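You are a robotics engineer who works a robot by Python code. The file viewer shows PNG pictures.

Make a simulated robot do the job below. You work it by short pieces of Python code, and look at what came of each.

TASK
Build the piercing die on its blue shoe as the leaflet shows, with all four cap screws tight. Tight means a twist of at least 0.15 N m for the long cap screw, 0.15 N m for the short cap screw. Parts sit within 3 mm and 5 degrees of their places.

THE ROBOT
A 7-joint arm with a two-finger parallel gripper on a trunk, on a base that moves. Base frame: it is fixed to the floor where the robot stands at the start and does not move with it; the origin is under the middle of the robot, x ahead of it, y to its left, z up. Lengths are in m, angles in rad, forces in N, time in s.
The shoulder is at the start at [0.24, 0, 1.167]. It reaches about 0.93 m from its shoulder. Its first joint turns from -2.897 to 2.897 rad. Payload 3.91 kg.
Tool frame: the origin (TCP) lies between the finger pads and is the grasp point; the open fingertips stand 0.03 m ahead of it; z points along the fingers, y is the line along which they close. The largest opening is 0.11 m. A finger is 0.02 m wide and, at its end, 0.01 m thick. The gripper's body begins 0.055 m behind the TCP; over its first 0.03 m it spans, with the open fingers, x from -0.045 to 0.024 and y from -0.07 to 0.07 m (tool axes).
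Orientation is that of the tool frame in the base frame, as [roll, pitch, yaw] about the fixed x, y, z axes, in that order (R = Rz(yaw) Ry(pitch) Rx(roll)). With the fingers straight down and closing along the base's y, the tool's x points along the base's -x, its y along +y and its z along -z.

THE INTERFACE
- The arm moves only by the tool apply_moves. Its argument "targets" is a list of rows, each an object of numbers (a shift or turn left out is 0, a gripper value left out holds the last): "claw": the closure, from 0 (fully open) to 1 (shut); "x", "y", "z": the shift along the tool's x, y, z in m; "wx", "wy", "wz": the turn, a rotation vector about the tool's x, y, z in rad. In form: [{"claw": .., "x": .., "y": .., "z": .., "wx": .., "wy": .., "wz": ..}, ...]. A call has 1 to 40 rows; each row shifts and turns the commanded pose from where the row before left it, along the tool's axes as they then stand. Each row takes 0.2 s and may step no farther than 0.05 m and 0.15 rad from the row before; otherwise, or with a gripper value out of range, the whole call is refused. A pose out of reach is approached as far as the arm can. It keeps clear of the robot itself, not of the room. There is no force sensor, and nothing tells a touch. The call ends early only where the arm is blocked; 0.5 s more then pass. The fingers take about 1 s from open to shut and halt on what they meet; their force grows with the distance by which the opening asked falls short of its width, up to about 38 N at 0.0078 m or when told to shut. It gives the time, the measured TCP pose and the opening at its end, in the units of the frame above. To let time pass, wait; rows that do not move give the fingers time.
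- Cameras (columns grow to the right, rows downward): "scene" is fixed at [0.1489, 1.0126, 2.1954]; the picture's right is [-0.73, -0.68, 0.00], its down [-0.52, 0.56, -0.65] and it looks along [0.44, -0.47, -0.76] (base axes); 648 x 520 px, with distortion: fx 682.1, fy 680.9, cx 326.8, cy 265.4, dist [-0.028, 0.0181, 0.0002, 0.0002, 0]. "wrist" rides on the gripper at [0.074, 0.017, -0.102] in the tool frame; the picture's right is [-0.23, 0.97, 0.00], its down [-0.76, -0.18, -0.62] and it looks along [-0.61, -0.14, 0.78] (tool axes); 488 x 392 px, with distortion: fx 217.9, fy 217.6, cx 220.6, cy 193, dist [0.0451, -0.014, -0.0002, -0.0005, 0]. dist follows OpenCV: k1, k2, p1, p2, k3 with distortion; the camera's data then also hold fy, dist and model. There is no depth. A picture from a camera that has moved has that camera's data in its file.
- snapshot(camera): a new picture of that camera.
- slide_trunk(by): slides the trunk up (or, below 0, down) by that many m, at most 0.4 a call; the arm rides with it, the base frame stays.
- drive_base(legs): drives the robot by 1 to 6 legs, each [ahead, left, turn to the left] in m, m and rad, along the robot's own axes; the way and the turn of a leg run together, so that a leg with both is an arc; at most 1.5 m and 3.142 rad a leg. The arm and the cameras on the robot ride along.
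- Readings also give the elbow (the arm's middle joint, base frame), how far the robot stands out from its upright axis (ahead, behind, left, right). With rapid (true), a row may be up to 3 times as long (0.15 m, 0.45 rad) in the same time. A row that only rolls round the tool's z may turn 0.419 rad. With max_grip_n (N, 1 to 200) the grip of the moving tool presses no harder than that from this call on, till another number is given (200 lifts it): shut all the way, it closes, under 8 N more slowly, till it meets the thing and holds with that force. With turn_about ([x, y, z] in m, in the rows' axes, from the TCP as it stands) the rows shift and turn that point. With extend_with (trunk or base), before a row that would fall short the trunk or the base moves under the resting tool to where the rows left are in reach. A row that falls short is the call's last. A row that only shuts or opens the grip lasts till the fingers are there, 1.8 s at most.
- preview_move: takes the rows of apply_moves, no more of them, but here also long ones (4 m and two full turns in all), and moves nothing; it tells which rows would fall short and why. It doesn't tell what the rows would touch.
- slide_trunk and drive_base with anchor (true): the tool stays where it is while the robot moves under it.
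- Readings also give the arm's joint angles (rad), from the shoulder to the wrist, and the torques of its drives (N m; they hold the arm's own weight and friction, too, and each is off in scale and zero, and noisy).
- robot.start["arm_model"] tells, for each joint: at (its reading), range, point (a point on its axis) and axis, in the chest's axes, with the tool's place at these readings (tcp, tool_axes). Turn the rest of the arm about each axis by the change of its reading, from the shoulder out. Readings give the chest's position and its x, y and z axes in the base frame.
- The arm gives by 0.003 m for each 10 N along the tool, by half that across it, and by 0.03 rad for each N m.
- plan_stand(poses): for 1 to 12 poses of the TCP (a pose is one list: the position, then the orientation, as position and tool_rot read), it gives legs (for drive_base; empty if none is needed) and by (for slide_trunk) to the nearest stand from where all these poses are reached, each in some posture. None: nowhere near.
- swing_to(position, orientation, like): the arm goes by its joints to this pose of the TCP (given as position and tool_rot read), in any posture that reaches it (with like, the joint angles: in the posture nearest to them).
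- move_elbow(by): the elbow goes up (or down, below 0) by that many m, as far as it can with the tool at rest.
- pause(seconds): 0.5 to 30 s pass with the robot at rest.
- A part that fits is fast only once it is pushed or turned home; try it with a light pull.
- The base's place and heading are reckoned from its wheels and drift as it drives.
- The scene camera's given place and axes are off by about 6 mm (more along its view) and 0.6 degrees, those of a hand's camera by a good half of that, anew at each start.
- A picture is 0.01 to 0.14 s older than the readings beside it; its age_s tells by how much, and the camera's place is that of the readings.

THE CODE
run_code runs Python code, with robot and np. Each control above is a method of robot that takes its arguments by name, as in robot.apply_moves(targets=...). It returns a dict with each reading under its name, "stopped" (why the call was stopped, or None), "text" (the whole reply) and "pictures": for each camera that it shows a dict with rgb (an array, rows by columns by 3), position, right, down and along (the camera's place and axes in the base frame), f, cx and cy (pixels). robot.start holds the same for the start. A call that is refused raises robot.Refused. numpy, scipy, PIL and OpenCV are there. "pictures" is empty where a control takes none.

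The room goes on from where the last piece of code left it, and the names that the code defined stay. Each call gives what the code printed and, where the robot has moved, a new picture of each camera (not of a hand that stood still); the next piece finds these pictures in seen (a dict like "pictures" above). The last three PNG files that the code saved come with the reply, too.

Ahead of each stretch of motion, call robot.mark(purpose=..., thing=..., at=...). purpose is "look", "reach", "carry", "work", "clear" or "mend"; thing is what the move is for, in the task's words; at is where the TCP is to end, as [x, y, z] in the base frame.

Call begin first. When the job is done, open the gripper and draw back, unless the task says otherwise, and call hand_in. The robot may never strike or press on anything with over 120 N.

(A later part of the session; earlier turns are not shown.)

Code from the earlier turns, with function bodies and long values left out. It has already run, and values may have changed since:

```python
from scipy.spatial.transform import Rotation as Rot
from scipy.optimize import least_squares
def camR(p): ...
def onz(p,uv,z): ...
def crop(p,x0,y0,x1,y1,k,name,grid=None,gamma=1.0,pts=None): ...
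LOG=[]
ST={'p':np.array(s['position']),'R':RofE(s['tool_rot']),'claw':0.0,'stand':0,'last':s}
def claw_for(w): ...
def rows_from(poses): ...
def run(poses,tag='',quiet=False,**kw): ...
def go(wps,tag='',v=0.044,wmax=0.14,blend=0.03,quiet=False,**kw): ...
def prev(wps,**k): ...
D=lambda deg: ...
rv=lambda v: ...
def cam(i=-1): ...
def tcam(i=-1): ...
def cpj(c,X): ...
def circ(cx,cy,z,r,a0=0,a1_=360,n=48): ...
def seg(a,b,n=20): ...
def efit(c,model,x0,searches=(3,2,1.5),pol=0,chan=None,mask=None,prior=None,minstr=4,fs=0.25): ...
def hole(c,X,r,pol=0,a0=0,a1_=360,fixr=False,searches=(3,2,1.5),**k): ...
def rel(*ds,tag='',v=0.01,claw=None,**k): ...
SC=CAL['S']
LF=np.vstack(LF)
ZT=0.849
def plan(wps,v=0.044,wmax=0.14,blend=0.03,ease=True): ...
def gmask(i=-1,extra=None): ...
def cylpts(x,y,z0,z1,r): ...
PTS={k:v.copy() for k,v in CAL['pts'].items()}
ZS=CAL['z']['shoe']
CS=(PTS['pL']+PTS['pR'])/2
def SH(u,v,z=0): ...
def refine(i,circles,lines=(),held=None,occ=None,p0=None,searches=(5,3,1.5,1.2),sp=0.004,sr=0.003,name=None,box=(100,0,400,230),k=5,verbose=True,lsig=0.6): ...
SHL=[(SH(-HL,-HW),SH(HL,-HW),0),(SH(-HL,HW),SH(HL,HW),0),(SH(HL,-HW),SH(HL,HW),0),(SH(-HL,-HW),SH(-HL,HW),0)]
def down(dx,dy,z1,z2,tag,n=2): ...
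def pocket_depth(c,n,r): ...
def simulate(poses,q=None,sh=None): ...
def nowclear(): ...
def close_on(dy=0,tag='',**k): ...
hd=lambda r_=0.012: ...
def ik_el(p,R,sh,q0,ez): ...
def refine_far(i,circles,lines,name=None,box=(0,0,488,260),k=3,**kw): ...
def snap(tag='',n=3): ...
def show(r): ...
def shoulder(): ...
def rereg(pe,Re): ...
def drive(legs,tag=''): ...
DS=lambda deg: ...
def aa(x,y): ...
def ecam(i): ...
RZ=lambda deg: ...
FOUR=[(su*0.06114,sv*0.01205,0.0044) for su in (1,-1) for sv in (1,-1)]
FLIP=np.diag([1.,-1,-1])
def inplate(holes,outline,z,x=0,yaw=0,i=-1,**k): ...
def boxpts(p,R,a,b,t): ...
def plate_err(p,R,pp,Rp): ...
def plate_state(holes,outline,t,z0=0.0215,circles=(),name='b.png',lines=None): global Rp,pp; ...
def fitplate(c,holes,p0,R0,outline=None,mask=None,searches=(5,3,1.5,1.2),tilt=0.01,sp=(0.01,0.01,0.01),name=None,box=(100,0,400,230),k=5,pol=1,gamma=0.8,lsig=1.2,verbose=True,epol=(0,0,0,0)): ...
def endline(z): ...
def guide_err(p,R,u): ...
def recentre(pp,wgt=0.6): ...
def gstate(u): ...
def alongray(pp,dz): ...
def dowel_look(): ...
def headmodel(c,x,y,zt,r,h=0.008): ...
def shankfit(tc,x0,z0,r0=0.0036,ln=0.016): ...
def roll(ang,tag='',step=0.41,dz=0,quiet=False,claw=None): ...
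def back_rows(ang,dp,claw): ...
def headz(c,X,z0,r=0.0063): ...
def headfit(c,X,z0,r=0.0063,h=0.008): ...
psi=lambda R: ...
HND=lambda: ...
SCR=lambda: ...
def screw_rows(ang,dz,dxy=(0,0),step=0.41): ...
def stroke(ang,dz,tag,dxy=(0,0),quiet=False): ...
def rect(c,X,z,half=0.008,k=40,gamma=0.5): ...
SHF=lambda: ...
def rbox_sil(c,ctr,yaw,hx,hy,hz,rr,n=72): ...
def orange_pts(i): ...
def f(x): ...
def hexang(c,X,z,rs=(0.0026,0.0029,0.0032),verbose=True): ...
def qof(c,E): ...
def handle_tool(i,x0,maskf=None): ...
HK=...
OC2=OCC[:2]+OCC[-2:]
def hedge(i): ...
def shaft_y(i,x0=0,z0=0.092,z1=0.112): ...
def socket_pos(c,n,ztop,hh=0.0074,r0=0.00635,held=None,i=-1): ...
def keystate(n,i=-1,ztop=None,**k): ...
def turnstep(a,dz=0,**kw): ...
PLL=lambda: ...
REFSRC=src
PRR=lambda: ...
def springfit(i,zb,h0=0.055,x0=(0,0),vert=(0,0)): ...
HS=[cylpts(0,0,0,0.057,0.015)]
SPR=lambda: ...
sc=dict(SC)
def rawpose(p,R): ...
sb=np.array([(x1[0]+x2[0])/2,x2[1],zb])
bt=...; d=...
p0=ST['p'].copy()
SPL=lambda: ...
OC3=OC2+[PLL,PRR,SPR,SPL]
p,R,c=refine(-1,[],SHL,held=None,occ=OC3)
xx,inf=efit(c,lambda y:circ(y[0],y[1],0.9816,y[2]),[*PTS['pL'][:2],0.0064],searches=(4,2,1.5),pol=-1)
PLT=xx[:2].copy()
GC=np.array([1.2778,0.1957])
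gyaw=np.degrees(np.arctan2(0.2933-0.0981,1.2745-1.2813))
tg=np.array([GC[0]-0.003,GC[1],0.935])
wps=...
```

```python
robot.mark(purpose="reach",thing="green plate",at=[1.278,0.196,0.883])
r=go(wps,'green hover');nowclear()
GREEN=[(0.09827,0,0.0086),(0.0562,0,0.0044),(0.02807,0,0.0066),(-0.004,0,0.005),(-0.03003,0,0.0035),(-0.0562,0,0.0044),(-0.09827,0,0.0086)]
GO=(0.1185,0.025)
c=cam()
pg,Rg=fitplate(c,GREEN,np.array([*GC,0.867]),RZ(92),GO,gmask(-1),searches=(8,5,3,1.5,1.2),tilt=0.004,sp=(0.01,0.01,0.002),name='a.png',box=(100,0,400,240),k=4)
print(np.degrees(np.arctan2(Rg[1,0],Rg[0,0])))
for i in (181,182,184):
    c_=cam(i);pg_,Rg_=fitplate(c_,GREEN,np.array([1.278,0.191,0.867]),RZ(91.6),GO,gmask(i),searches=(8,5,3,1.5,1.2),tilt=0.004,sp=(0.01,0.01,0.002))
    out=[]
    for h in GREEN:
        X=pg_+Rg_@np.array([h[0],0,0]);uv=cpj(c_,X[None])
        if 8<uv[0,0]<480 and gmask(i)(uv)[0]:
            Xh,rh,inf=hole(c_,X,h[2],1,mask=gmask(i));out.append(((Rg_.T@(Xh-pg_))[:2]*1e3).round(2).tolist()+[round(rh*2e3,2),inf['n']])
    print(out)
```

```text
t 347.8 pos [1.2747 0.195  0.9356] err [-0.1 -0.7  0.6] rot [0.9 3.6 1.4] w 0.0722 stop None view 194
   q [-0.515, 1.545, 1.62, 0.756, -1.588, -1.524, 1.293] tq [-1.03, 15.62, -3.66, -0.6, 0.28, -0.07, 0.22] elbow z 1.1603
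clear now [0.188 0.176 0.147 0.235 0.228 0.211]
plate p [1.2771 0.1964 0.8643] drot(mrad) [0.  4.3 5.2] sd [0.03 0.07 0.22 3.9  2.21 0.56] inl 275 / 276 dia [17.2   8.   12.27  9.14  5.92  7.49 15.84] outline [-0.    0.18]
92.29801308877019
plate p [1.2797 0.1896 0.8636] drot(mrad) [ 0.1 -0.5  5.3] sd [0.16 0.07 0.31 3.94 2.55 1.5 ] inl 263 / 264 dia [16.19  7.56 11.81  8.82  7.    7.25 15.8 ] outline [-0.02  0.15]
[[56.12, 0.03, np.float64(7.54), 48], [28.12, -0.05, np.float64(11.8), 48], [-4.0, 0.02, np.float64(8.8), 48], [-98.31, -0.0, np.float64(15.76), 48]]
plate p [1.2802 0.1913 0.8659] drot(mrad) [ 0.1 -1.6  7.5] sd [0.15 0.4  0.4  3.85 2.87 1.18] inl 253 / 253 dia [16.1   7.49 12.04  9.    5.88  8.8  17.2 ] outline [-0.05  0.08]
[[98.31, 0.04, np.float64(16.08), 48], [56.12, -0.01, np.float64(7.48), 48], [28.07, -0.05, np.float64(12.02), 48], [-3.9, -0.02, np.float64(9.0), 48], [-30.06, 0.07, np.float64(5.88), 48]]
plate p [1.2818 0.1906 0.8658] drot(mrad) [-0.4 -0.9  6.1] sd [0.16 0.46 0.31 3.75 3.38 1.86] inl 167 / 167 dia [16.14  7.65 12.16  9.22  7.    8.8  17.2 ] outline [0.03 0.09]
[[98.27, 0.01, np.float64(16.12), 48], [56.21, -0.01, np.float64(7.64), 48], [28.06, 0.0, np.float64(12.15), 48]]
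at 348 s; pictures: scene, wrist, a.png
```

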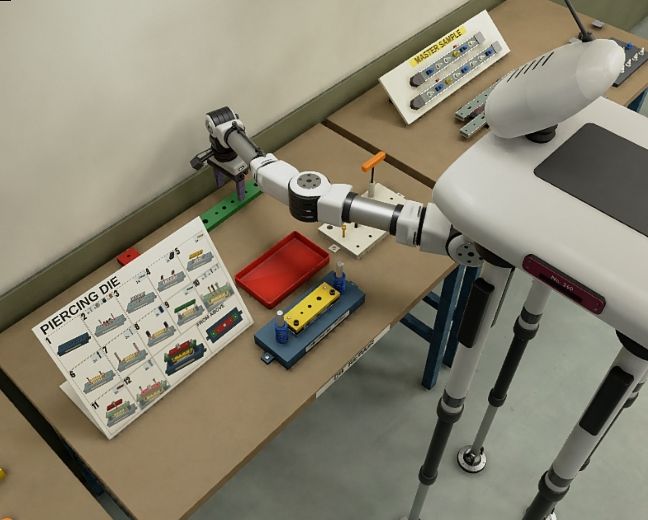

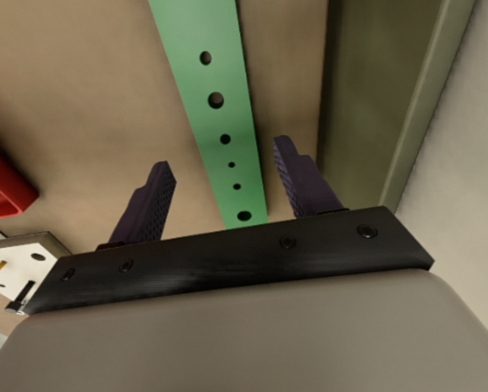

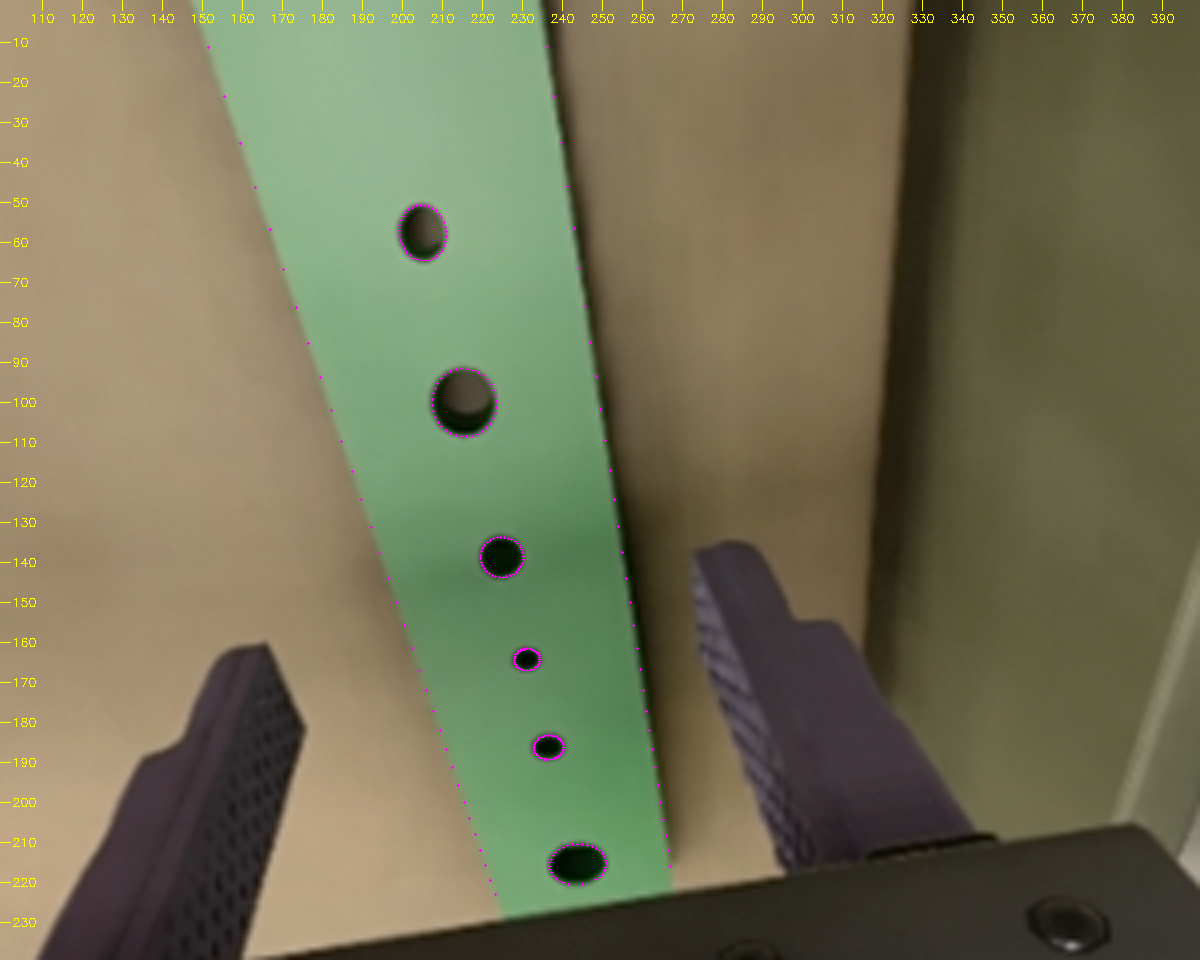

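```python
GREEN=[(0.09827,0,0.0081),(0.05615,0,0.0039),(0.02807,0,0.0061),(-0.004,0,0.0046),(-0.03003,0,0.003),(-0.05615,0,0.0038),(-0.09827,0,0.008)];GO=(0.1185,0.0251)
L=LOG[-1];d=pg-L['p'];print(d)
p0=ST['p'].copy();R1=D(92.25)
r=run([(p0+[d[0],d[1],-0.025],R1,None),(p0+[d[0],d[1],-0.043],R1,None),(p0+[d[0],d[1],-0.0525],R1,None)],'green grasp')
pp,Rp=inplate(GREEN,GO,0.018,name='a.png',box=(100,0,400,240),k=4,searches=(8,5,3,1.5,1.2));print(ST['inl'])
```

```text
[ 0.0025  0.0014 -0.0713]
t 348.8 pos [1.2764 0.1965 0.8833] err [-0.8 -0.6  0.8] rot [ 0.9  2.6 -2.9] w 0.0722 stop None view 195
   q [-0.487, 1.466, 1.623, 0.695, -1.543, -1.461, 1.325] tq [-0.02, 15.68, -3.35, -0.56, 0.26, -0.09, 0.17] elbow z 1.1305
plate p [-0.0007 -0.0004  0.0192] drot(mrad) [-0.  10.   4.2] sd [0.08 0.04 0.18 8.38 3.67 0.91] inl 187 / 188 dia [16.2   8.08 12.4   9.21  6.03  7.6  16.  ] outline [-0.    0.13]
0.9946808510638298
at 349 s; pictures: scene, wrist, a.png
```

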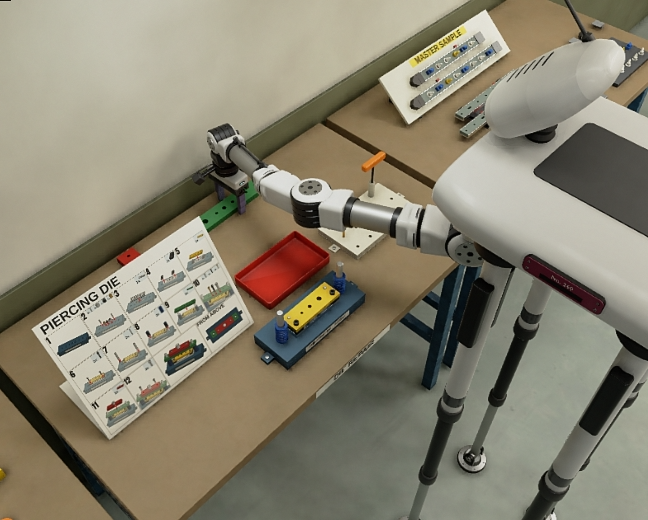

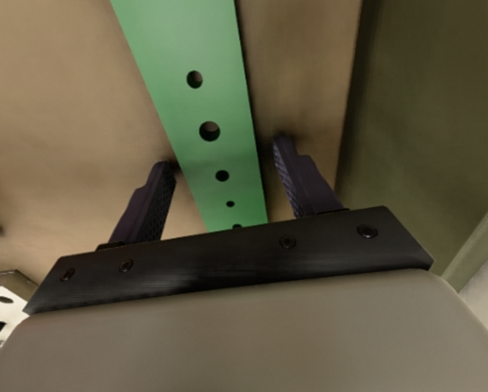

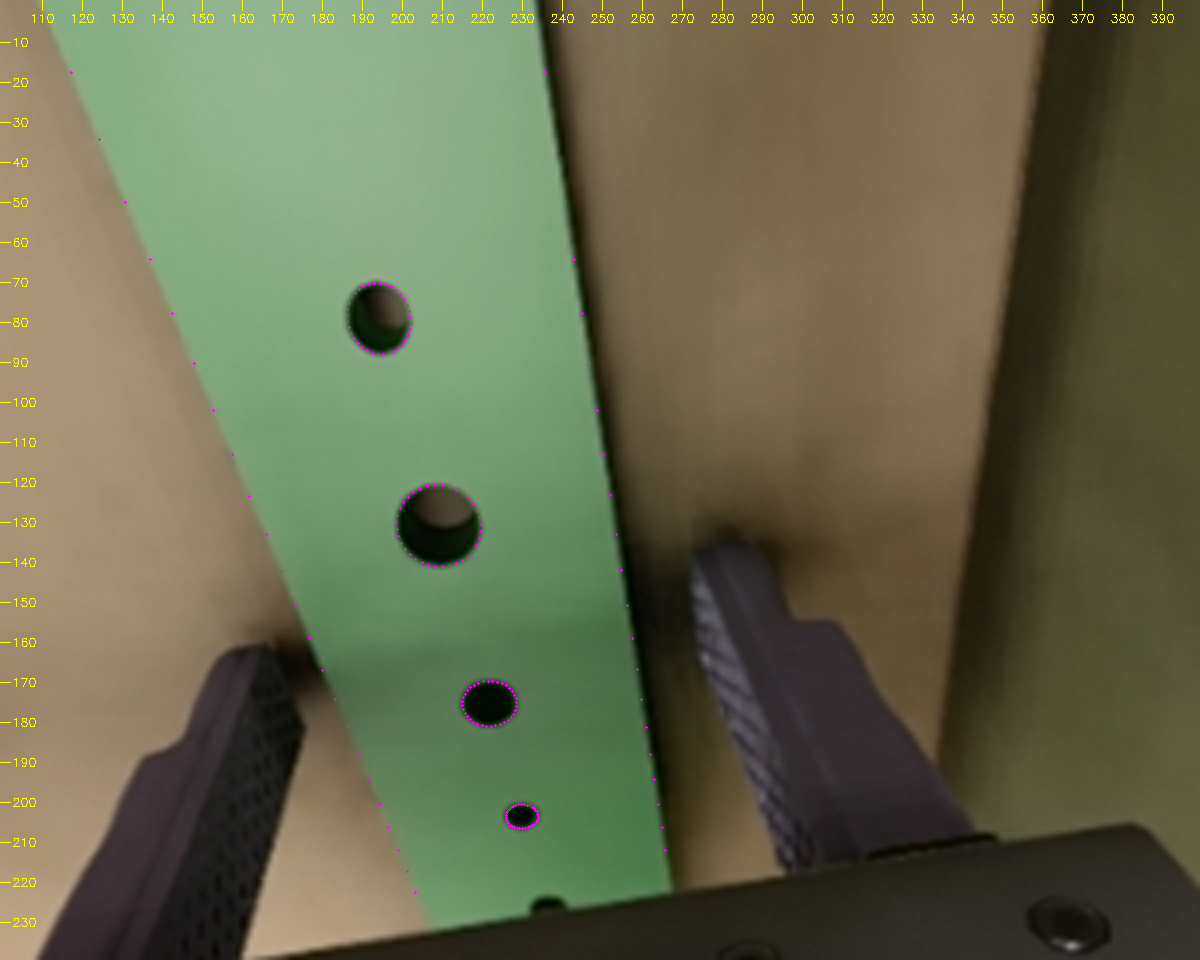

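```python
assert ST['inl']>0.8
r=close_on(-0.0002,'green closed')
assert 0.046<r['gripper_width']<0.052
pp0,Rp0=inplate(GREEN,GO,0.019);L=LOG[-1];Rlev=L['R'].T@RZ(92.25);print('level by readings',(Rot.from_matrix(FLIP@Rlev).as_rotvec()*1e3).round(1),'fit',(Rot.from_matrix(FLIP@Rp0).as_rotvec()*1e3).round(1))
robot.mark(purpose="carry",thing="green plate",at=[0.8401,0.327,0.974])
p0=ST['p'].copy()
r=go([(p0+[-0.001,0,0.01],None,None),(p0+[-0.012,0,0.07],None,None)],'green lifted',v=0.03)
pp,Rp=inplate(GREEN,GO,0.019);print('fit',(Rot.from_matrix(FLIP@Rp).as_rotvec()*1e3).round(1))
tg=np.array([*CS[:2],0.9816+0.0192+0.016+0.006])
wps=[(np.array([1.20,0.195,1.03]),D(100),None),(np.array([1.02,0.22,1.065]),D(190),None),(np.array([0.88,0.30,1.065]),DS(262),None),(tg+[0,0,0.03],DS(270),None),(tg,DS(270),None)]
ps=plan(wps,wmax=0.148);q=simulate(ps);prev(wps+[(tg-[0,0,0.05],None,None)],wmax=0.148)
# plate corners against the leaflet and the things on the table
mn=9
for (p_,R_,_) in ps:
    C=np.array([p_+R_@np.array([x,y,0.035]) for x in np.linspace(-0.119,0.119,9) for y in (-0.025,0.025)])
    mn=min(mn,np.linalg.norm(C[:,None]-LF[None],axis=2).min())
    if C[:,0].max()>1.35: print('wall',C[:,0].max())
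print('plate-leaflet',mn)
```

```text
t 350.5 pos [1.2749 0.1965 0.8837] err [-2.1 -0.6  1.2] rot [-1.1  1.6 -2.9] w 0.0498 stop None view 196
   q [-0.494, 1.466, 1.62, 0.707, -1.541, -1.459, 1.316] tq [0.4, 15.66, -3.17, -1.68, 0.29, -0.7, 0.32] elbow z 1.1291
plate p [ 0.0001 -0.0001  0.0191] drot(mrad) [-0.3  6.3  1.3] sd [0.08 0.04 0.17 8.51 3.55 0.89] inl 175 / 175 dia [16.2   8.05 12.44  9.21  6.1   7.6  16.  ] outline [0.   0.13]
level by readings [-1.6 -1.   2.9] fit [-0.3  6.3  1.3]
t 352.4 pos [1.2658 0.1963 0.9546] err [ 0.8 -0.9  2.1] rot [-1.1  2.6 -1.9] w 0.0498 stop None view 197
   q [-0.569, 1.571, 1.6, 0.855, -1.592, -1.55, 1.246] tq [-1.01, 21.05, -6.86, -0.97, 0.36, -0.15, 0.19] elbow z 1.1706
plate p [ 0.0002 -0.0001  0.0189] drot(mrad) [-0.1  6.2  0.7] sd [0.08 0.04 0.17 8.5  3.52 0.88] inl 175 / 175 dia [16.2   8.11 12.48  9.17  6.13  7.6  16.  ] outline [0.   0.04]
fit [-0.1  6.2  0.7]
sim q [-1.94  1.85  1.5   2.35 -1.82 -1.43 -1.98] elbow [0.498 0.437 1.271] min clear [0.192 0.171 0.14  0.198 0.129 0.111] err 0.0
26 every row is in reach
plate-leaflet 0.0658316705387644
at 352 s; pictures: scene, wrist
```

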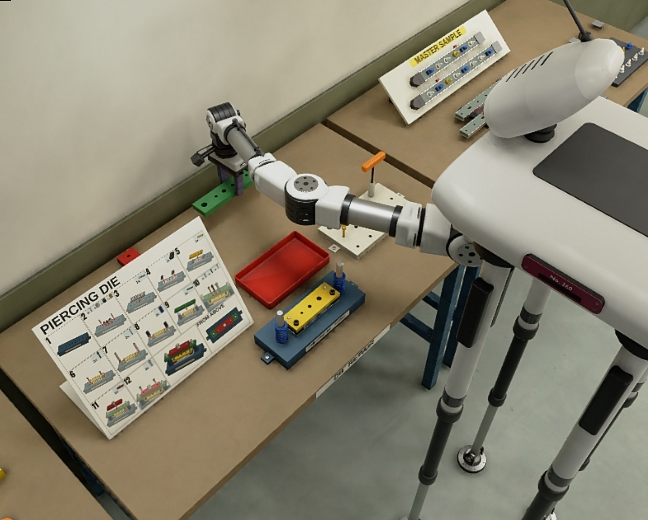

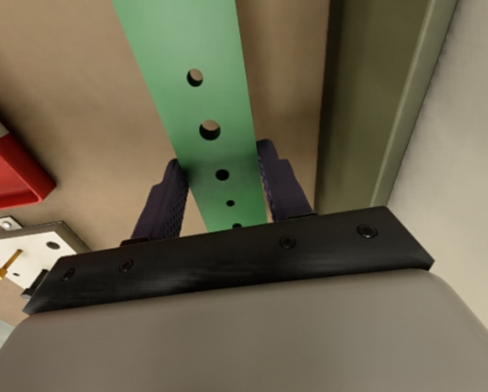

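```python
tg=np.array([CS[0]-0.0025,CS[1]+0.0008,0.9816+0.0189+0.016+0.006])
wps=[(np.array([1.20,0.195,1.03]),D(100),None),(np.array([1.02,0.22,1.065]),D(190),None),(np.array([0.88,0.30,1.065]),DS(262),None),(tg+[0,0,0.03],DS(270),None),(tg,DS(270),None)]
r=go(wps,'green hover pillars',wmax=0.148)
snap('g',6)
pp,Rp=inplate(GREEN,GO,0.019);print('fit',(Rot.from_matrix(FLIP@Rp).as_rotvec()*1e3).round(1))
hb=[boxpts(pp,Rp,*GO,0.016)]
c=cam()
hbv=[np.array([pp+Rp@np.array([x,y,z]) for x in (-0.1185,0.1) for y in (-0.0251,0.0251) for z in (0,-0.016)])]
p,R,c=refine(-1,[],SHL,held=hbv,occ=OC3,name='a.png',box=(0,0,488,260),k=3,lsig=0.3)
```

```text
t 358.6 pos [0.8392 0.3263 1.0242] err [ 1.6 -1.6  1.7] rot [-2.  -0.4 -1.6] w 0.0498 stop None view 198
   q [-1.939, 1.833, 1.484, 2.347, -1.822, -1.447, -1.983] tq [0.4, 8.57, -7.54, -4.37, 0.09, -0.13, 0.21] elbow z 1.2675
plate p [ 0.0001 -0.0001  0.0189] drot(mrad) [2.4 4.2 0.1] sd [0.08 0.04 0.17 8.73 3.53 0.88] inl 175 / 175 dia [16.2   8.1  12.45  9.37  6.29  7.6  16.  ] outline [0.   0.02]
fit [2.4 4.2 0.1]
refine: est-cmd [ 1.72 -0.78  0.72] rot-cmd [-2.  -0.5 -1.4] sd [0.73 4.   3.97 2.99 2.98 2.3 ] inl 26 / 26 dr []
at 359 s; pictures: scene, wrist, a.png
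```

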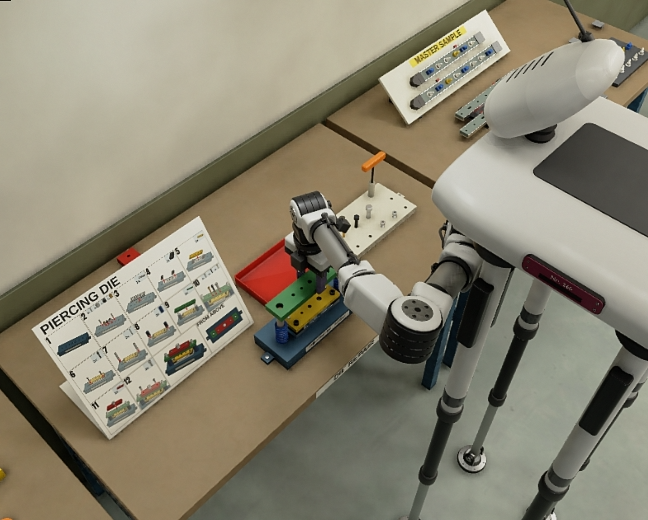

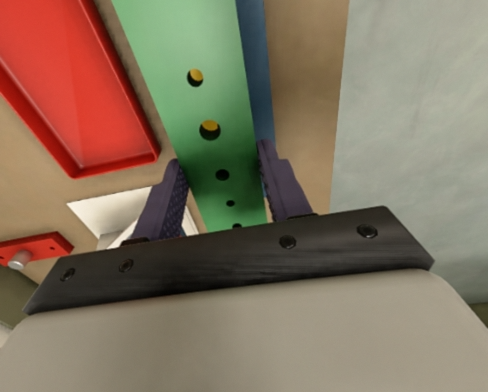

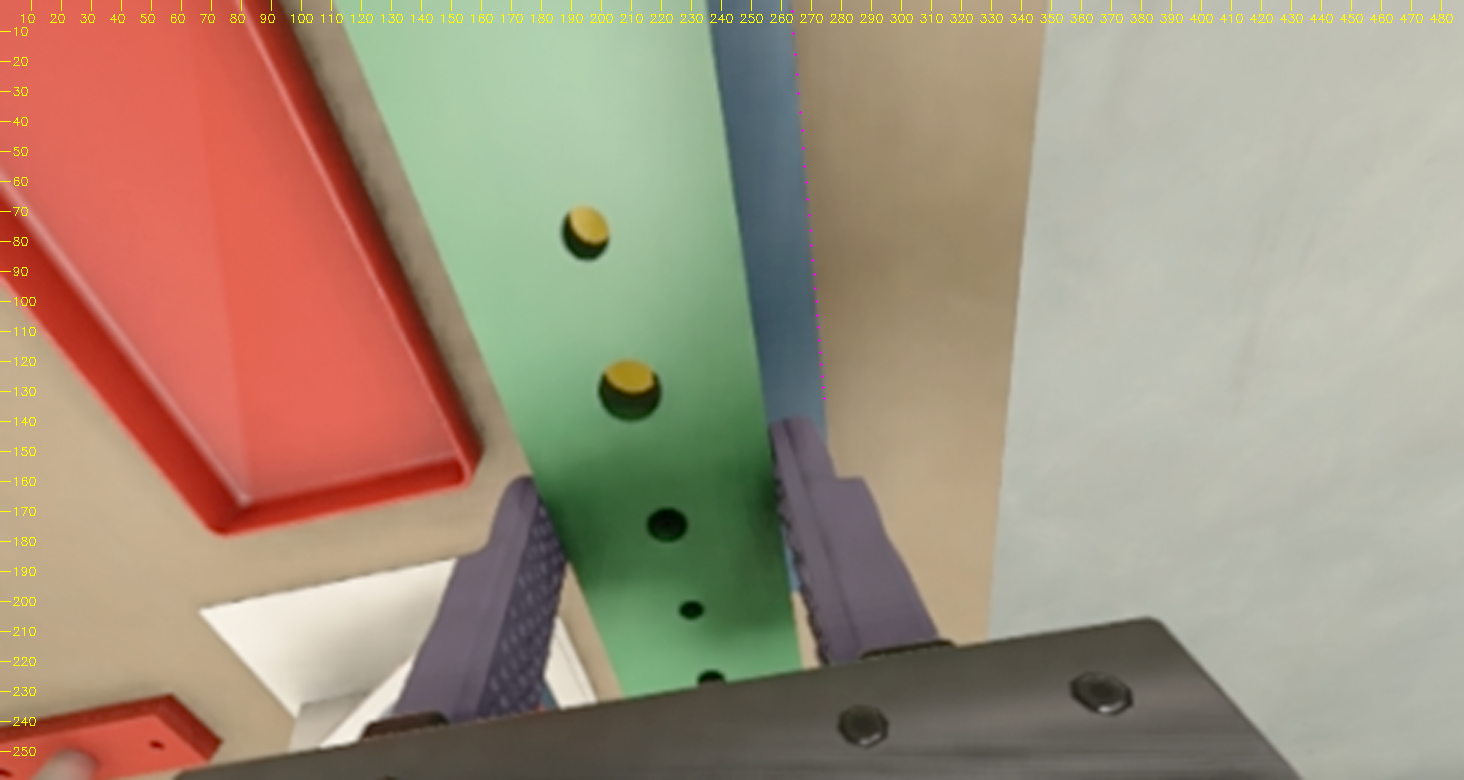

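```python
c=ecam(-1 if 'pe' in LOG[-1] else -2)
init={'trayfar':((85,176.5),(148,163),0.874,-1),'foot':((72,201.5),(145,187),0.8495,0),'table':((347,10),(331,190),ZT,0),'traynear':((100,12),(156,140),ZT+0.0,0)}
def fitline(c,A,B,mask,pol=0,searches=(5,3,1.5,1.2)):
    A=np.array(A);B=np.array(B);t=(B-A)/np.linalg.norm(B-A);n=np.array([-t[1],t[0],0])
    X=seg(A,B,50)[0];Qc=(X-c['position'])@camR(c);vis=(np.hypot(Qc[:,0],Qc[:,1])<1.55*Qc[:,2])
    if vis.sum()<10: return None
    m=lambda y:tuple(a[vis] for a in seg(A+n*y[0],B+n*y[1],50))
    try: xx,inf=efit(c,m,[0,0],searches=searches,pol=pol,mask=mask)
    except Exception as e: return None
    return xx,inf['n'],inf['rms'],A+n*xx[0],B+n*xx[1]
LN={k:(onz(c,a,z),onz(c,b,z)) for k,(a,b,z,_) in init.items()}
for k,(A,B) in LN.items():
    print(k,A,B)
    for i in (94,95,96,99,110,111,127,129,130,136,137,138,199):
        if 'pe' not in LOG[i]: continue
        ex=[cpj(tcam(i),h) for h in HK] if 120<i<140 else None
        o=fitline(ecam(i),A,B,gmask(i,ex))
        if o and o[1]>25: print('  ',i,(o[0]*1e3).round(2),o[1],round(o[2],2))
```

```text
trayfar [1.045  0.3767 0.874 ] [0.9511 0.3756 0.874 ]
   94 [-0.29  0.33] 47 0.21
   95 [-0.12 -0.15] 45 0.17
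   96 [-0.75 -0.4 ] 45 0.14
   99 [-1.07 -0.72] 46 0.19
   127 [1.57 1.63] 49 0.12
   129 [0.88 1.16] 47 0.13
   130 [1.11 1.32] 47 0.17
   136 [3.56 3.1 ] 50 0.11
   137 [3.86 3.37] 50 0.12
   138 [3.8  3.27] 50 0.13
   199 [0.99 1.17] 48 0.14
foot [1.1175 0.4288 0.8495] [0.9873 0.4274 0.8495]
   94 [ 0.18 -0.33] 50 0.11
   95 [ 0.21 -0.13] 47 0.1
   96 [ 0.23 -0.16] 41 0.09
   99 [-0.23 -0.44] 38 0.1
   127 [0.96 0.6 ] 50 0.12
   129 [0.26 0.15] 50 0.12
   130 [0.78 0.52] 50 0.1
   136 [1.27 0.86] 50 0.11
   137 [1.89 1.3 ] 50 0.09
   138 [1.65 1.12] 50 0.11
   199 [-0.11 -0.14] 44 0.12
table [0.7037 0.2748 0.849 ] [0.6998 0.4997 0.849 ]
   94 [1.65 0.1 ] 30 0.12
   95 [ 1.56 -0.43] 26 0.11
   110 [ 1.49 -1.14] 38 0.08
   111 [ 1.5  -1.34] 39 0.11
   136 [2.43 0.1 ] 36 0.15
   137 [ 2.71 -0.25] 36 0.15
   138 [ 2.58 -0.31] 36 0.13
   199 [ 0.75 -0.72] 50 0.16
traynear [0.9356 0.2223 0.849 ] [0.9377 0.3568 0.849 ]
   94 [-1.94  0.89] 47 0.16
   95 [1.36 4.68] 28 0.2
   96 [1.2  5.15] 28 0.25
   127 [-1.47  1.22] 50 0.12
   129 [-1.9   1.13] 50 0.16
   130 [3.03 3.38] 37 0.2
   136 [-2.15  0.52] 35 0.13
   137 [-1.94  0.81] 35 0.11
   138 [-2.08  0.51] 35 0.1
   199 [-1.19  1.75] 50 0.15
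at 359 s; pictures: none, as the robot has not moved
```

```python
def line3d(A,B,views,pol=0):
    A=np.array(A);B=np.array(B);t=(B-A)/np.linalg.norm(B-A);n=np.array([-t[1],t[0],0]);obs=[]
    for i in views:
        if 'pe' not in LOG[i]: continue
        c_=ecam(i);ex=[cpj(tcam(i),h) for h in HK] if 120<i<150 else None
        o=fitline(c_,A,B,gmask(i,ex),pol)
        if not o or o[1]<25: continue
        X,Tn=seg(o[3],o[4],50);uv=cpj(c_,X);Qc=(X-c_['position'])@camR(c_);ok=(np.hypot(Qc[:,0],Qc[:,1])<1.55*Qc[:,2])&(uv[:,0]>3)&(uv[:,0]<484)&(uv[:,1]>3)&(uv[:,1]<388)
        ok&=gmask(i,ex)(uv);Xs=X[ok][[0,-1]];obs.append((i,np.array(c_['position']),Xs))
    def g(y):
        a=A+n*y[0]+[0,0,y[2]];b=B+n*y[1]+[0,0,y[2]];out=[]
        for i,o,Xs in obs:
            N=np.cross(a-o,b-o);N/=np.linalg.norm(N);out+=list((Xs-o)@N)
        return np.r_[np.array(out)/0.0003,y[2]/0.01]
    so=least_squares(g,[0,0,0],x_scale=1e-3,loss='soft_l1');y=so.x
    print('  off',(y*1e3).round(2),'res mm',[(o[0],(so.fun[2*j:2*j+2]*0.3).round(1).tolist()) for j,o in enumerate(obs)])
    return A+n*y[0]+[0,0,y[2]],B+n*y[1]+[0,0,y[2]]
VW=(94,95,96,99,110,111,127,129,130,136,137,138)
AUX={}
for k in ('trayfar','foot','table'):
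    print(k);AUX[k]=line3d(*LN[k],VW+((156,157,158,163,189,191,193,168,175,178) if k!='trayfar' else ()));print(AUX[k])
AL=[(a,b,0) for a,b in AUX.values()]
p,R,c=refine(199,[],SHL+AL,held=hbv,occ=OC3,name='a.png',box=(0,0,488,260),k=3,lsig=0.3,searches=(3,2,1.2))
def green_err(p,R,pp,Rp):
    P=p+R@pp;Q=R@Rp;ax=Q[:,0]
    hR=P+ax*0.09827;hL=P-ax*0.09827
    print('centre',((P-CS)*1e3).round(2),'hole-pillar R',((hR[:2]-PRT)*1e3).round(2),'L',((hL[:2]-PLT)*1e3).round(2),'z ends',((hR[2]-0.016-0.9816)*1e3).round(1),((hL[2]-0.016-0.9816)*1e3).round(1))
    eR=hR[:2]-PRT;eL=hL[:2]-PLT;return (eR+eL)/2,(eR[0]-eL[0])/0.19654
PRT=np.array([0.8407,0.2283]);PLT=np.array([0.8392,0.4248])
print(green_err(p,R,pp,Rp))
```

```text
trayfar
  off [4.61 4.56 5.21] res mm [(94, [0.4, -0.1]), (95, [-0.0, -0.0]), (96, [0.1, -0.2]), (99, [0.3, -0.0]), (127, [-0.1, -0.2]), (129, [0.3, -0.0]), (130, [0.0, -0.2]), (136, [-0.0, 0.4]), (137, [-0.3, 0.1]), (138, [-0.2, 0.2])]
(array([1.045 , 0.3721, 0.8792]), array([0.9511, 0.371 , 0.8792]))
foot
  off [2.29 1.89 2.01] res mm [(94, [0.1, 0.2]), (95, [-0.0, -0.1]), (96, [-0.1, -0.2]), (99, [0.1, 0.0]), (127, [-0.1, -0.1]), (129, [0.4, 0.1]), (130, [-0.1, -0.2]), (136, [0.3, 0.3]), (137, [-0.3, -0.1]), (138, [-0.1, 0.0])]
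(array([1.1175, 0.4265, 0.8515]), array([0.9873, 0.4255, 0.8515]))
table
  off [ 3.24  0.66 -2.06] res mm [(94, [0.4, -0.1]), (95, [0.4, 0.1]), (110, [0.3, 0.3]), (111, [0.2, 0.4]), (136, [0.1, -0.1]), (137, [-0.1, 0.2]), (138, [0.0, 0.2]), (156, [-0.4, 0.0]), (157, [-0.4, -0.0]), (158, [-0.6, -0.2]), (163, [0.1, 0.3]), (189, [-0.2, -0.3]), (191, [-0.1, -0.4]), (193, [-0.3, -0.1])]
(array([0.7004, 0.2748, 0.8469]), array([0.6991, 0.4997, 0.8469]))
refine: est-cmd [ 2.7  -2.64  4.96] rot-cmd [-5.8  1.5 -3.9] sd [0.32 0.51 0.9  4.27 2.13 1.79] inl 193 / 197 dr []
centre [  0.24  -2.03 124.97] hole-pillar R [ 0.01 -1.55] L [ 0.77 -1.52] z ends 11.1 10.8
(array([ 0.0004, -0.0015]), np.float64(-0.00389410834499555))
at 359 s; pictures: a.png
```

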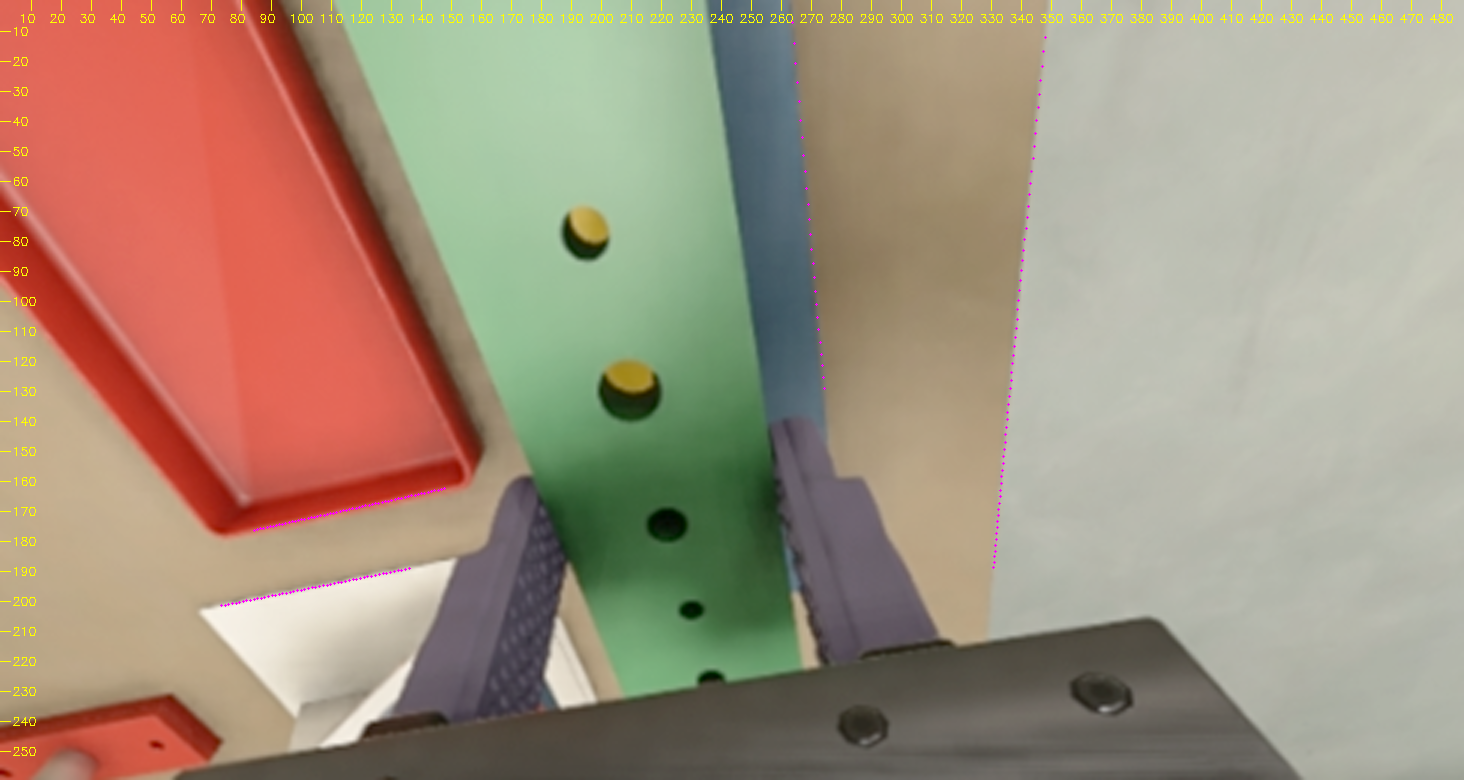

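```python
def gstate(i=-1,name=None):
    global pp,Rp
    pp,Rp=inplate(GREEN,GO,0.019,i=i,verbose=False)
    p,R,c=refine(i,[],SHL+AL,held=hbv,occ=OC3,name=name,box=(0,0,488,260),k=3,lsig=0.3,searches=(3,2,1.2),p0=LOG[i]['p']+[0.002,0,0],sp=np.array([0.003,0.003,0.0005]),sr=0.002)
    print('in hand',pp,(Rot.from_matrix(FLIP@Rp).as_rotvec()*1e3).round(1))
    return p,R,green_err(p,R,pp,Rp)
p,R,e=gstate(199);print(e)
def scene(n=5):
    s=dict(SC);s['rgb']=np.mean([robot.snapshot(camera='scene')['pictures']['scene']['rgb'].astype(float) for i in range(n)],0).round().astype(np.uint8);return s
s1=scene()
xx,inf=efit(sc,lambda y:circ(y[0],y[1],0.9816,y[2]),[*PLT,0.0064],searches=(2,1.5),pol=-1);print('pillar top in scene',xx,inf['rms'],inf['n']);so_=xx[:2]-PLT
zt=p[2]-pp[2]
for u in (0.09827,0.05615,0.03003):
    X=SH(u,0,zt-ZS);Xh,rh,inf=hole(s1,X,0.008 if u>0.09 else 0.0035,1,searches=(2.5,1.5));print(u,'hole-nominal',((Xh-X)[:2]*1e3).round(2),'corrected',((Xh[:2]-X[:2]-so_)*1e3).round(2),rh,inf['rms'],inf['n'])
crop(s1,255,255,365,350,9,'a.png',10,gamma=0.8)
```

```text
refine: est-cmd [ 2.7  -2.68  4.54] rot-cmd [-4.3  2.  -3.8] sd [0.33 0.5  0.89 3.47 2.16 1.63] inl 193 / 198 dr []
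in hand [ 0.0001 -0.0001  0.0189] [2.4 4.2 0.1]
centre [  0.22  -2.04 124.54] hole-pillar R [ 0.   -1.57] L [ 0.75 -1.53] z ends 10.5 10.5
(array([ 0.0004, -0.0015]), np.float64(-0.0038308416316106763))
pillar top in scene [0.8398 0.4241 0.0066] 0.1087967540419374 48
0.09827 hole-nominal [-0.55 -0.94] corrected [-1.11 -0.26] 0.007845290612008842 0.12331888546206052 40
0.05615 hole-nominal [-0.87 -0.95] corrected [-1.43 -0.26] 0.0035100764046605473 0.059810811283842163 48
0.03003 hole-nominal [-0.95 -0.75] corrected [-1.51 -0.07] 0.0032323405419001318 0.05844778482896958 48
at 359 s; pictures: a.png
```

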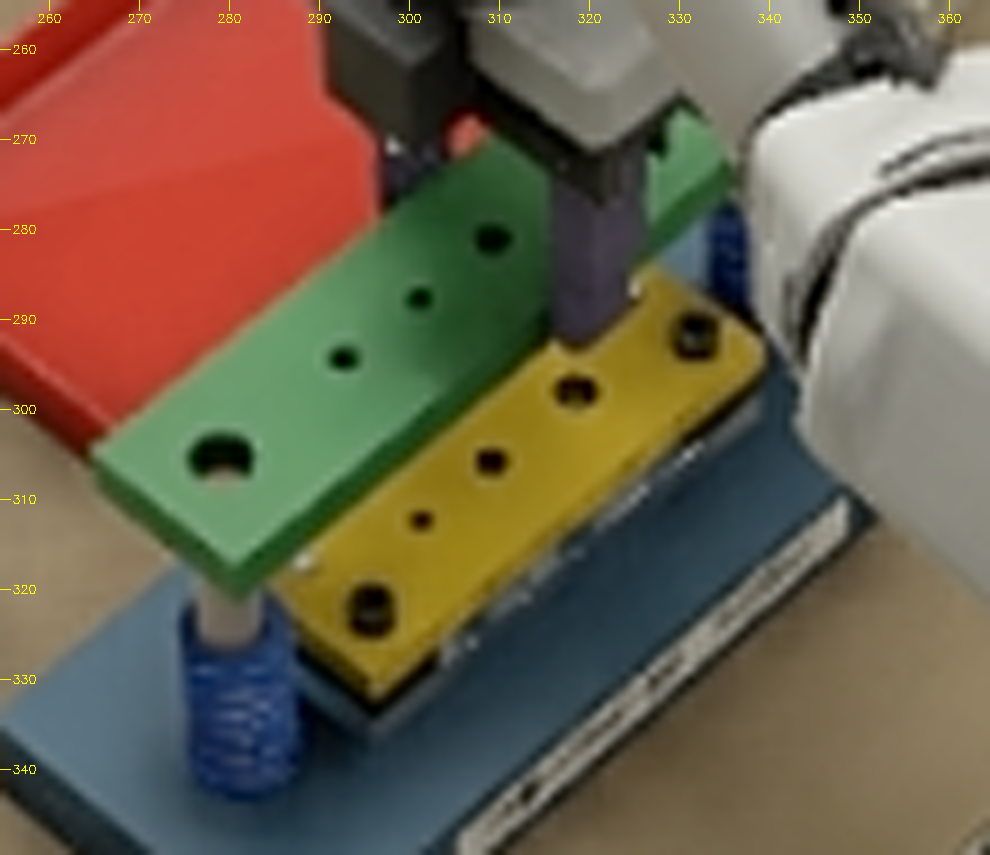

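```python
src=REFSRC.replace("y[:3]/sp,y[3:6]/sr,","np.tile(y[:3]/sp/5,25),np.tile(y[3:6]/sr/5,25),");exec(src);REFSRC=src
p,R,e=gstate(199);print(e)
zt=p[2]-pp[2]
for u in (0.09827,0.05615,0.03003,0.004):
    X=SH(u,0,zt-ZS);Xh,rh,inf=hole(s1,X,0.008 if u>0.09 else 0.0035,1,searches=(2.5,1.5));print(u,'hole-nominal corrected',((Xh[:2]-X[:2]-so_)*1e3).round(2),rh,inf['rms'],inf['n'])
for (u,r_) in ((0.03003,0.0032),(0.004,0.0047),(-0.02807,0.0061)):
    X=SH(u+0.0002,0.0002,0.0317);Xh,rh,inf=hole(s1,X,r_,1,searches=(2.5,1.5));print('yellow',u,((Xh[:2]-X[:2])*1e3).round(2))
print(so_)
```

```text
refine: est-cmd [ 2.44 -2.11  2.75] rot-cmd [-2.6  3.4 -2.8] sd [0.28 0.37 0.45 1.73 1.37 1.16] inl 190 / 198 dr []
in hand [ 0.0001 -0.0001  0.0189] [2.4 4.2 0.1]
centre [ -0.06  -1.43 122.76] hole-pillar R [-0.19 -0.96] L [ 0.37 -0.92] z ends 8.6 8.9
(array([ 0.0001, -0.0009]), np.float64(-0.0028319463333803955))
0.09827 hole-nominal corrected [-0.06 -1.15] 0.007849571285921023 0.12510750718918204 40
0.05615 hole-nominal corrected [-0.39 -1.2 ] 0.0035178862840694533 0.06018136436949352 48
0.03003 hole-nominal corrected [-0.47 -1.06] 0.003235080500545409 0.05871042113300566 48
0.004 hole-nominal corrected [-0.64 -1.37] 0.004736681551510965 0.10119410056429425 48
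yellow 0.03003 [ 0.31 -0.22]
yellow 0.004 [ 0.09 -0.4 ]
yellow -0.02807 [ 0.22 -0.39]
[ 0.0006 -0.0007]
at 359 s; pictures: none, as the robot has not moved
```

```python
p0=ST['p'].copy();R1=rv([0,0,0.003])@ST['R']
r=run([(p0+[0,0.0011,-0.003],R1,None),(p0+[0,0.0011,-0.006],R1,None)],'green near')
snap('g',6)
p,R,e=gstate();print(e)
s1=scene();zt=p[2]-pp[2]
for u in (0.09827,0.05615,0.03003):
    X=SH(u,0,zt-ZS);Xh,rh,inf=hole(s1,X,0.008 if u>0.09 else 0.0035,1,searches=(2.5,1.5));print(u,'hole-nominal corrected',((Xh[:2]-X[:2]-so_)*1e3).round(2),rh,inf['rms'],inf['n'])
```

```text
t 359.4 pos [0.8371 0.3281 1.0192] err [-0.5 -0.8  2.7] rot [-2.  -0.4 -4.6] w 0.0498 stop None view 200
   q [-1.941, 1.826, 1.501, 2.347, -1.805, -1.442, -1.979] tq [0.11, 8.55, -7.33, -3.96, -0.02, -0.18, 0.23] elbow z 1.2628
refine: est-cmd [ 2.08 -1.22  3.25] rot-cmd [-2.8  1.4 -7.4] sd [0.26 0.36 0.42 1.74 1.3  1.16] inl 184 / 197 dr []
in hand [ 0.0001 -0.0001  0.0189] [2.2 5.4 0.3]
centre [ -0.37   0.57 117.2 ] hole-pillar R [-0.63  1.04] L [0.19 1.08] z ends 2.9 3.5
(array([-0.0002,  0.0011]), np.float64(-0.004174265221121389))
0.09827 hole-nominal corrected [-1.11  1.75] 0.007604266328765448 0.12292991428440936 40
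0.05615 hole-nominal corrected [-1.22  1.88] 0.004044233235089554 0.06388456667573904 48
0.03003 hole-nominal corrected [-1.22  2.05] 0.0031321639375982476 0.17761119581093548 48
at 359 s; pictures: scene, wrist
```

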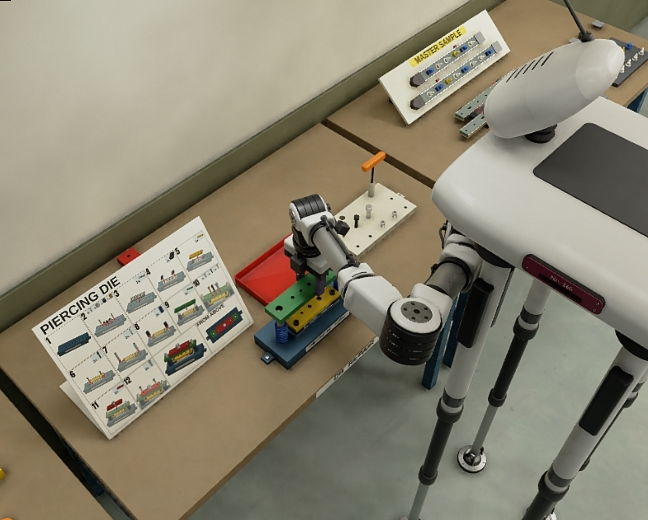

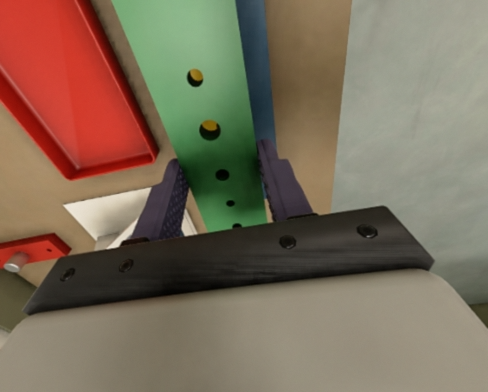

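```python
p0=ST['p'].copy();R1=rv([0,0,0.004])@ST['R'];dd=np.array([0.0002,-0.0011,0])
r=run([(p0+dd+[0,0,-0.0005],R1,None),(p0+dd+[0,0,-0.001],R1,None),(p0+dd+[0,0,-0.005],R1,None),(p0+dd+[0,0,-0.009],R1,None)],'green on')
p,R,e=gstate();print(e)
s1=scene();crop(s1,255,255,365,350,9,'a.png',10,gamma=0.8)
```

```text
t 360.7 pos [0.8364 0.328  1.0102] err [-1.4  0.2  2.7] rot [-4.   0.5  1.4] w 0.0498 stop None view 202
   q [-1.937, 1.815, 1.524, 2.354, -1.78, -1.431, -1.997] tq [0.37, 8.55, -7.11, -3.74, 0.04, -0.2, 0.21] elbow z 1.2596
refine: est-cmd [ 1.26 -1.41  3.16] rot-cmd [-5.1  1.7 -1.8] sd [0.24 0.36 0.41 1.72 1.28 1.17] inl 183 / 199 dr []
in hand [ 0.     -0.0001  0.019 ] [1.4 5.2 0.4]
centre [ -1.    -0.75 108.11] hole-pillar R [-0.31 -0.27] L [-1.38 -0.25] z ends -5.9 -5.9
(array([-0.0008, -0.0003]), np.float64(0.005475115537713382))
at 361 s; pictures: scene, wrist, a.png
```

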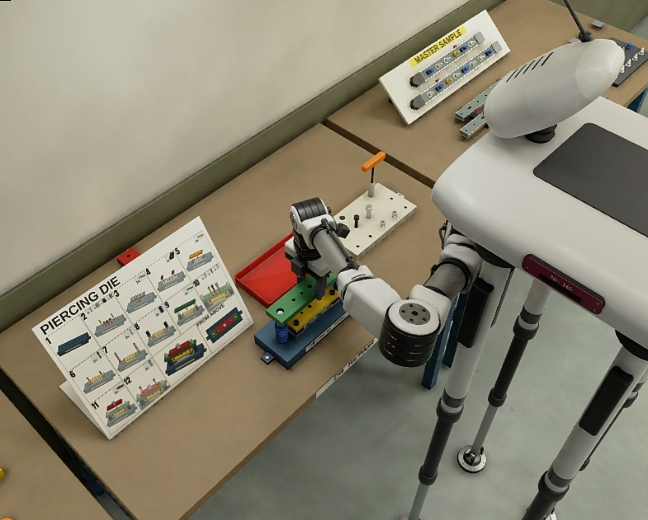

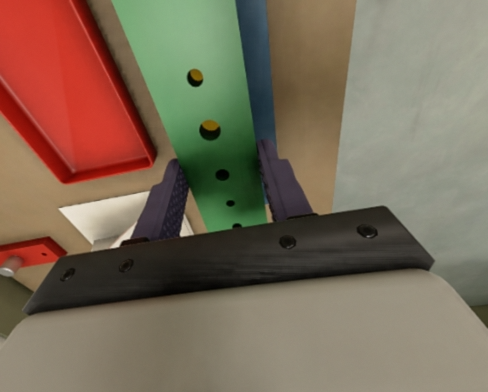

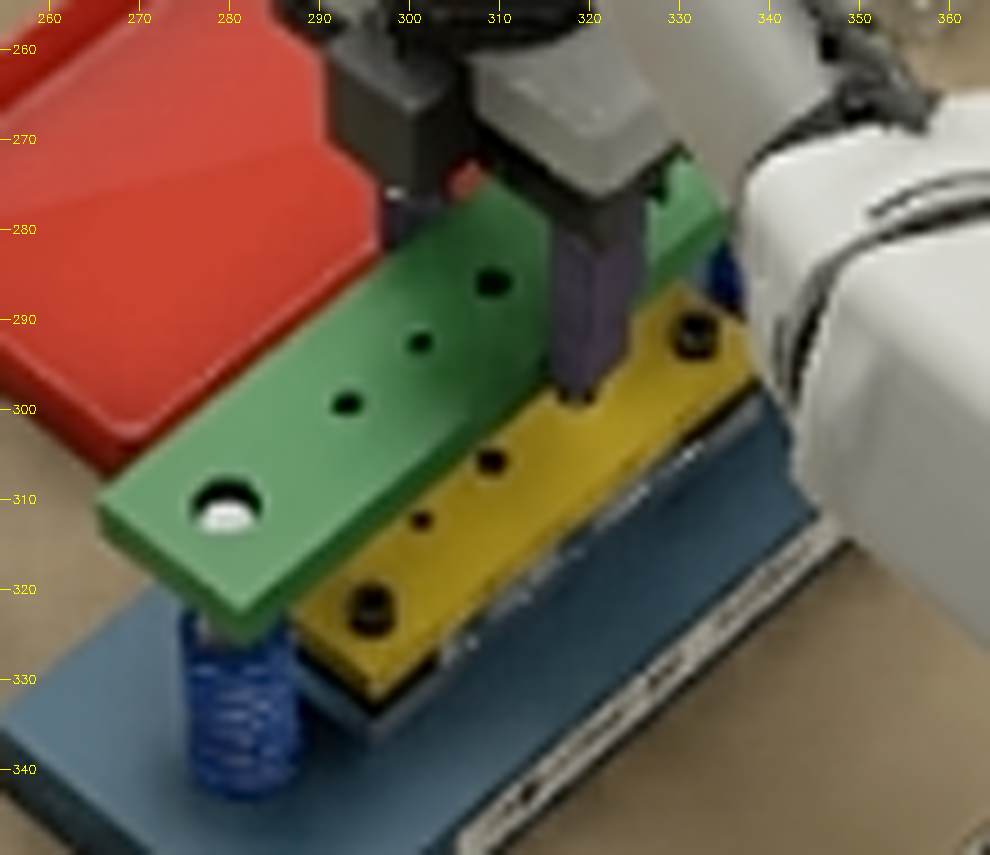

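```python
p0=ST['p'].copy();R1=rv([0,0,-0.003])@ST['R'];dd=np.array([0.0009,0.0002,0])
r=run([(p0+dd+[0,0,-z],R1,None) for z in (0.006,0.016,0.026)],'green down1')
p,R,e=gstate();print(e)
if (p-ST['p'])[2]<0.005:
    H=p[2]-pp[2]-0.016-(ZS+0.055);p0=ST['p'].copy();dd=np.r_[np.clip(-e[0],-0.0006,0.0006),0]
    r=run([(p0+dd+[0,0,-z],ST['R'],None) for z in (H*0.6,H,H+0.0025)],'green down2')
    p,R,e=gstate();print(e,'bottom above shoe',(p[2]-pp[2]-0.016-ZS)*1e3)
s1=scene();crop(s1,255,255,365,350,9,'a.png',10,gamma=0.8)
```

```text
t 361.7 pos [0.8387 0.3275 0.9834] err [-0.1 -0.6  1.9] rot [-5.   3.5  3.4] w 0.0498 stop None view 203
   q [-1.918, 1.791, 1.6, 2.36, -1.71, -1.396, -2.012] tq [-0.49, 8.92, -7.49, -2.81, 0.14, -0.12, 0.19] elbow z 1.2496
refine: est-cmd [ 1.63 -1.07  2.51] rot-cmd [-5.   5.   0.9] sd [0.2  0.34 0.39 1.67 1.19 1.14] inl 183 / 197 dr []
in hand [ 0.     -0.0001  0.019 ] [3.  5.9 1. ]
centre [ 0.21 -0.17 81.37] hole-pillar R [0.93 0.31] L [-0.2   0.34] z ends -32.7 -32.5
(array([0.0004, 0.0003]), np.float64(0.005747883487285971))
t 362.5 pos [0.8382 0.3278 0.9738] err [-0.1  0.   5.2] rot [-3.   0.6  2.4] w 0.0498 stop None view 204
   q [-1.915, 1.775, 1.627, 2.363, -1.677, -1.386, -2.019] tq [-0.58, 7.6, -5.9, -0.87, -0.34, -0.13, 0.24] elbow z 1.2408
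refine: est-cmd [ 1.84 -1.3   5.11] rot-cmd [-3.1  2.2  1.4] sd [0.17 0.31 0.19 1.37 1.16 0.9 ] inl 202 / 228 dr []
in hand [ 0.     -0.0001  0.019 ] [0.9 6.6 0.7]
centre [ 0.11 -0.72 71.13] hole-pillar R [ 0.86 -0.23] L [-0.33 -0.21] z ends -43.2 -42.5
(array([ 0.0003, -0.0002]), np.float64(0.006015618006316797)) bottom above shoe 55.130677308458
at 363 s; pictures: scene, wrist, a.png
```

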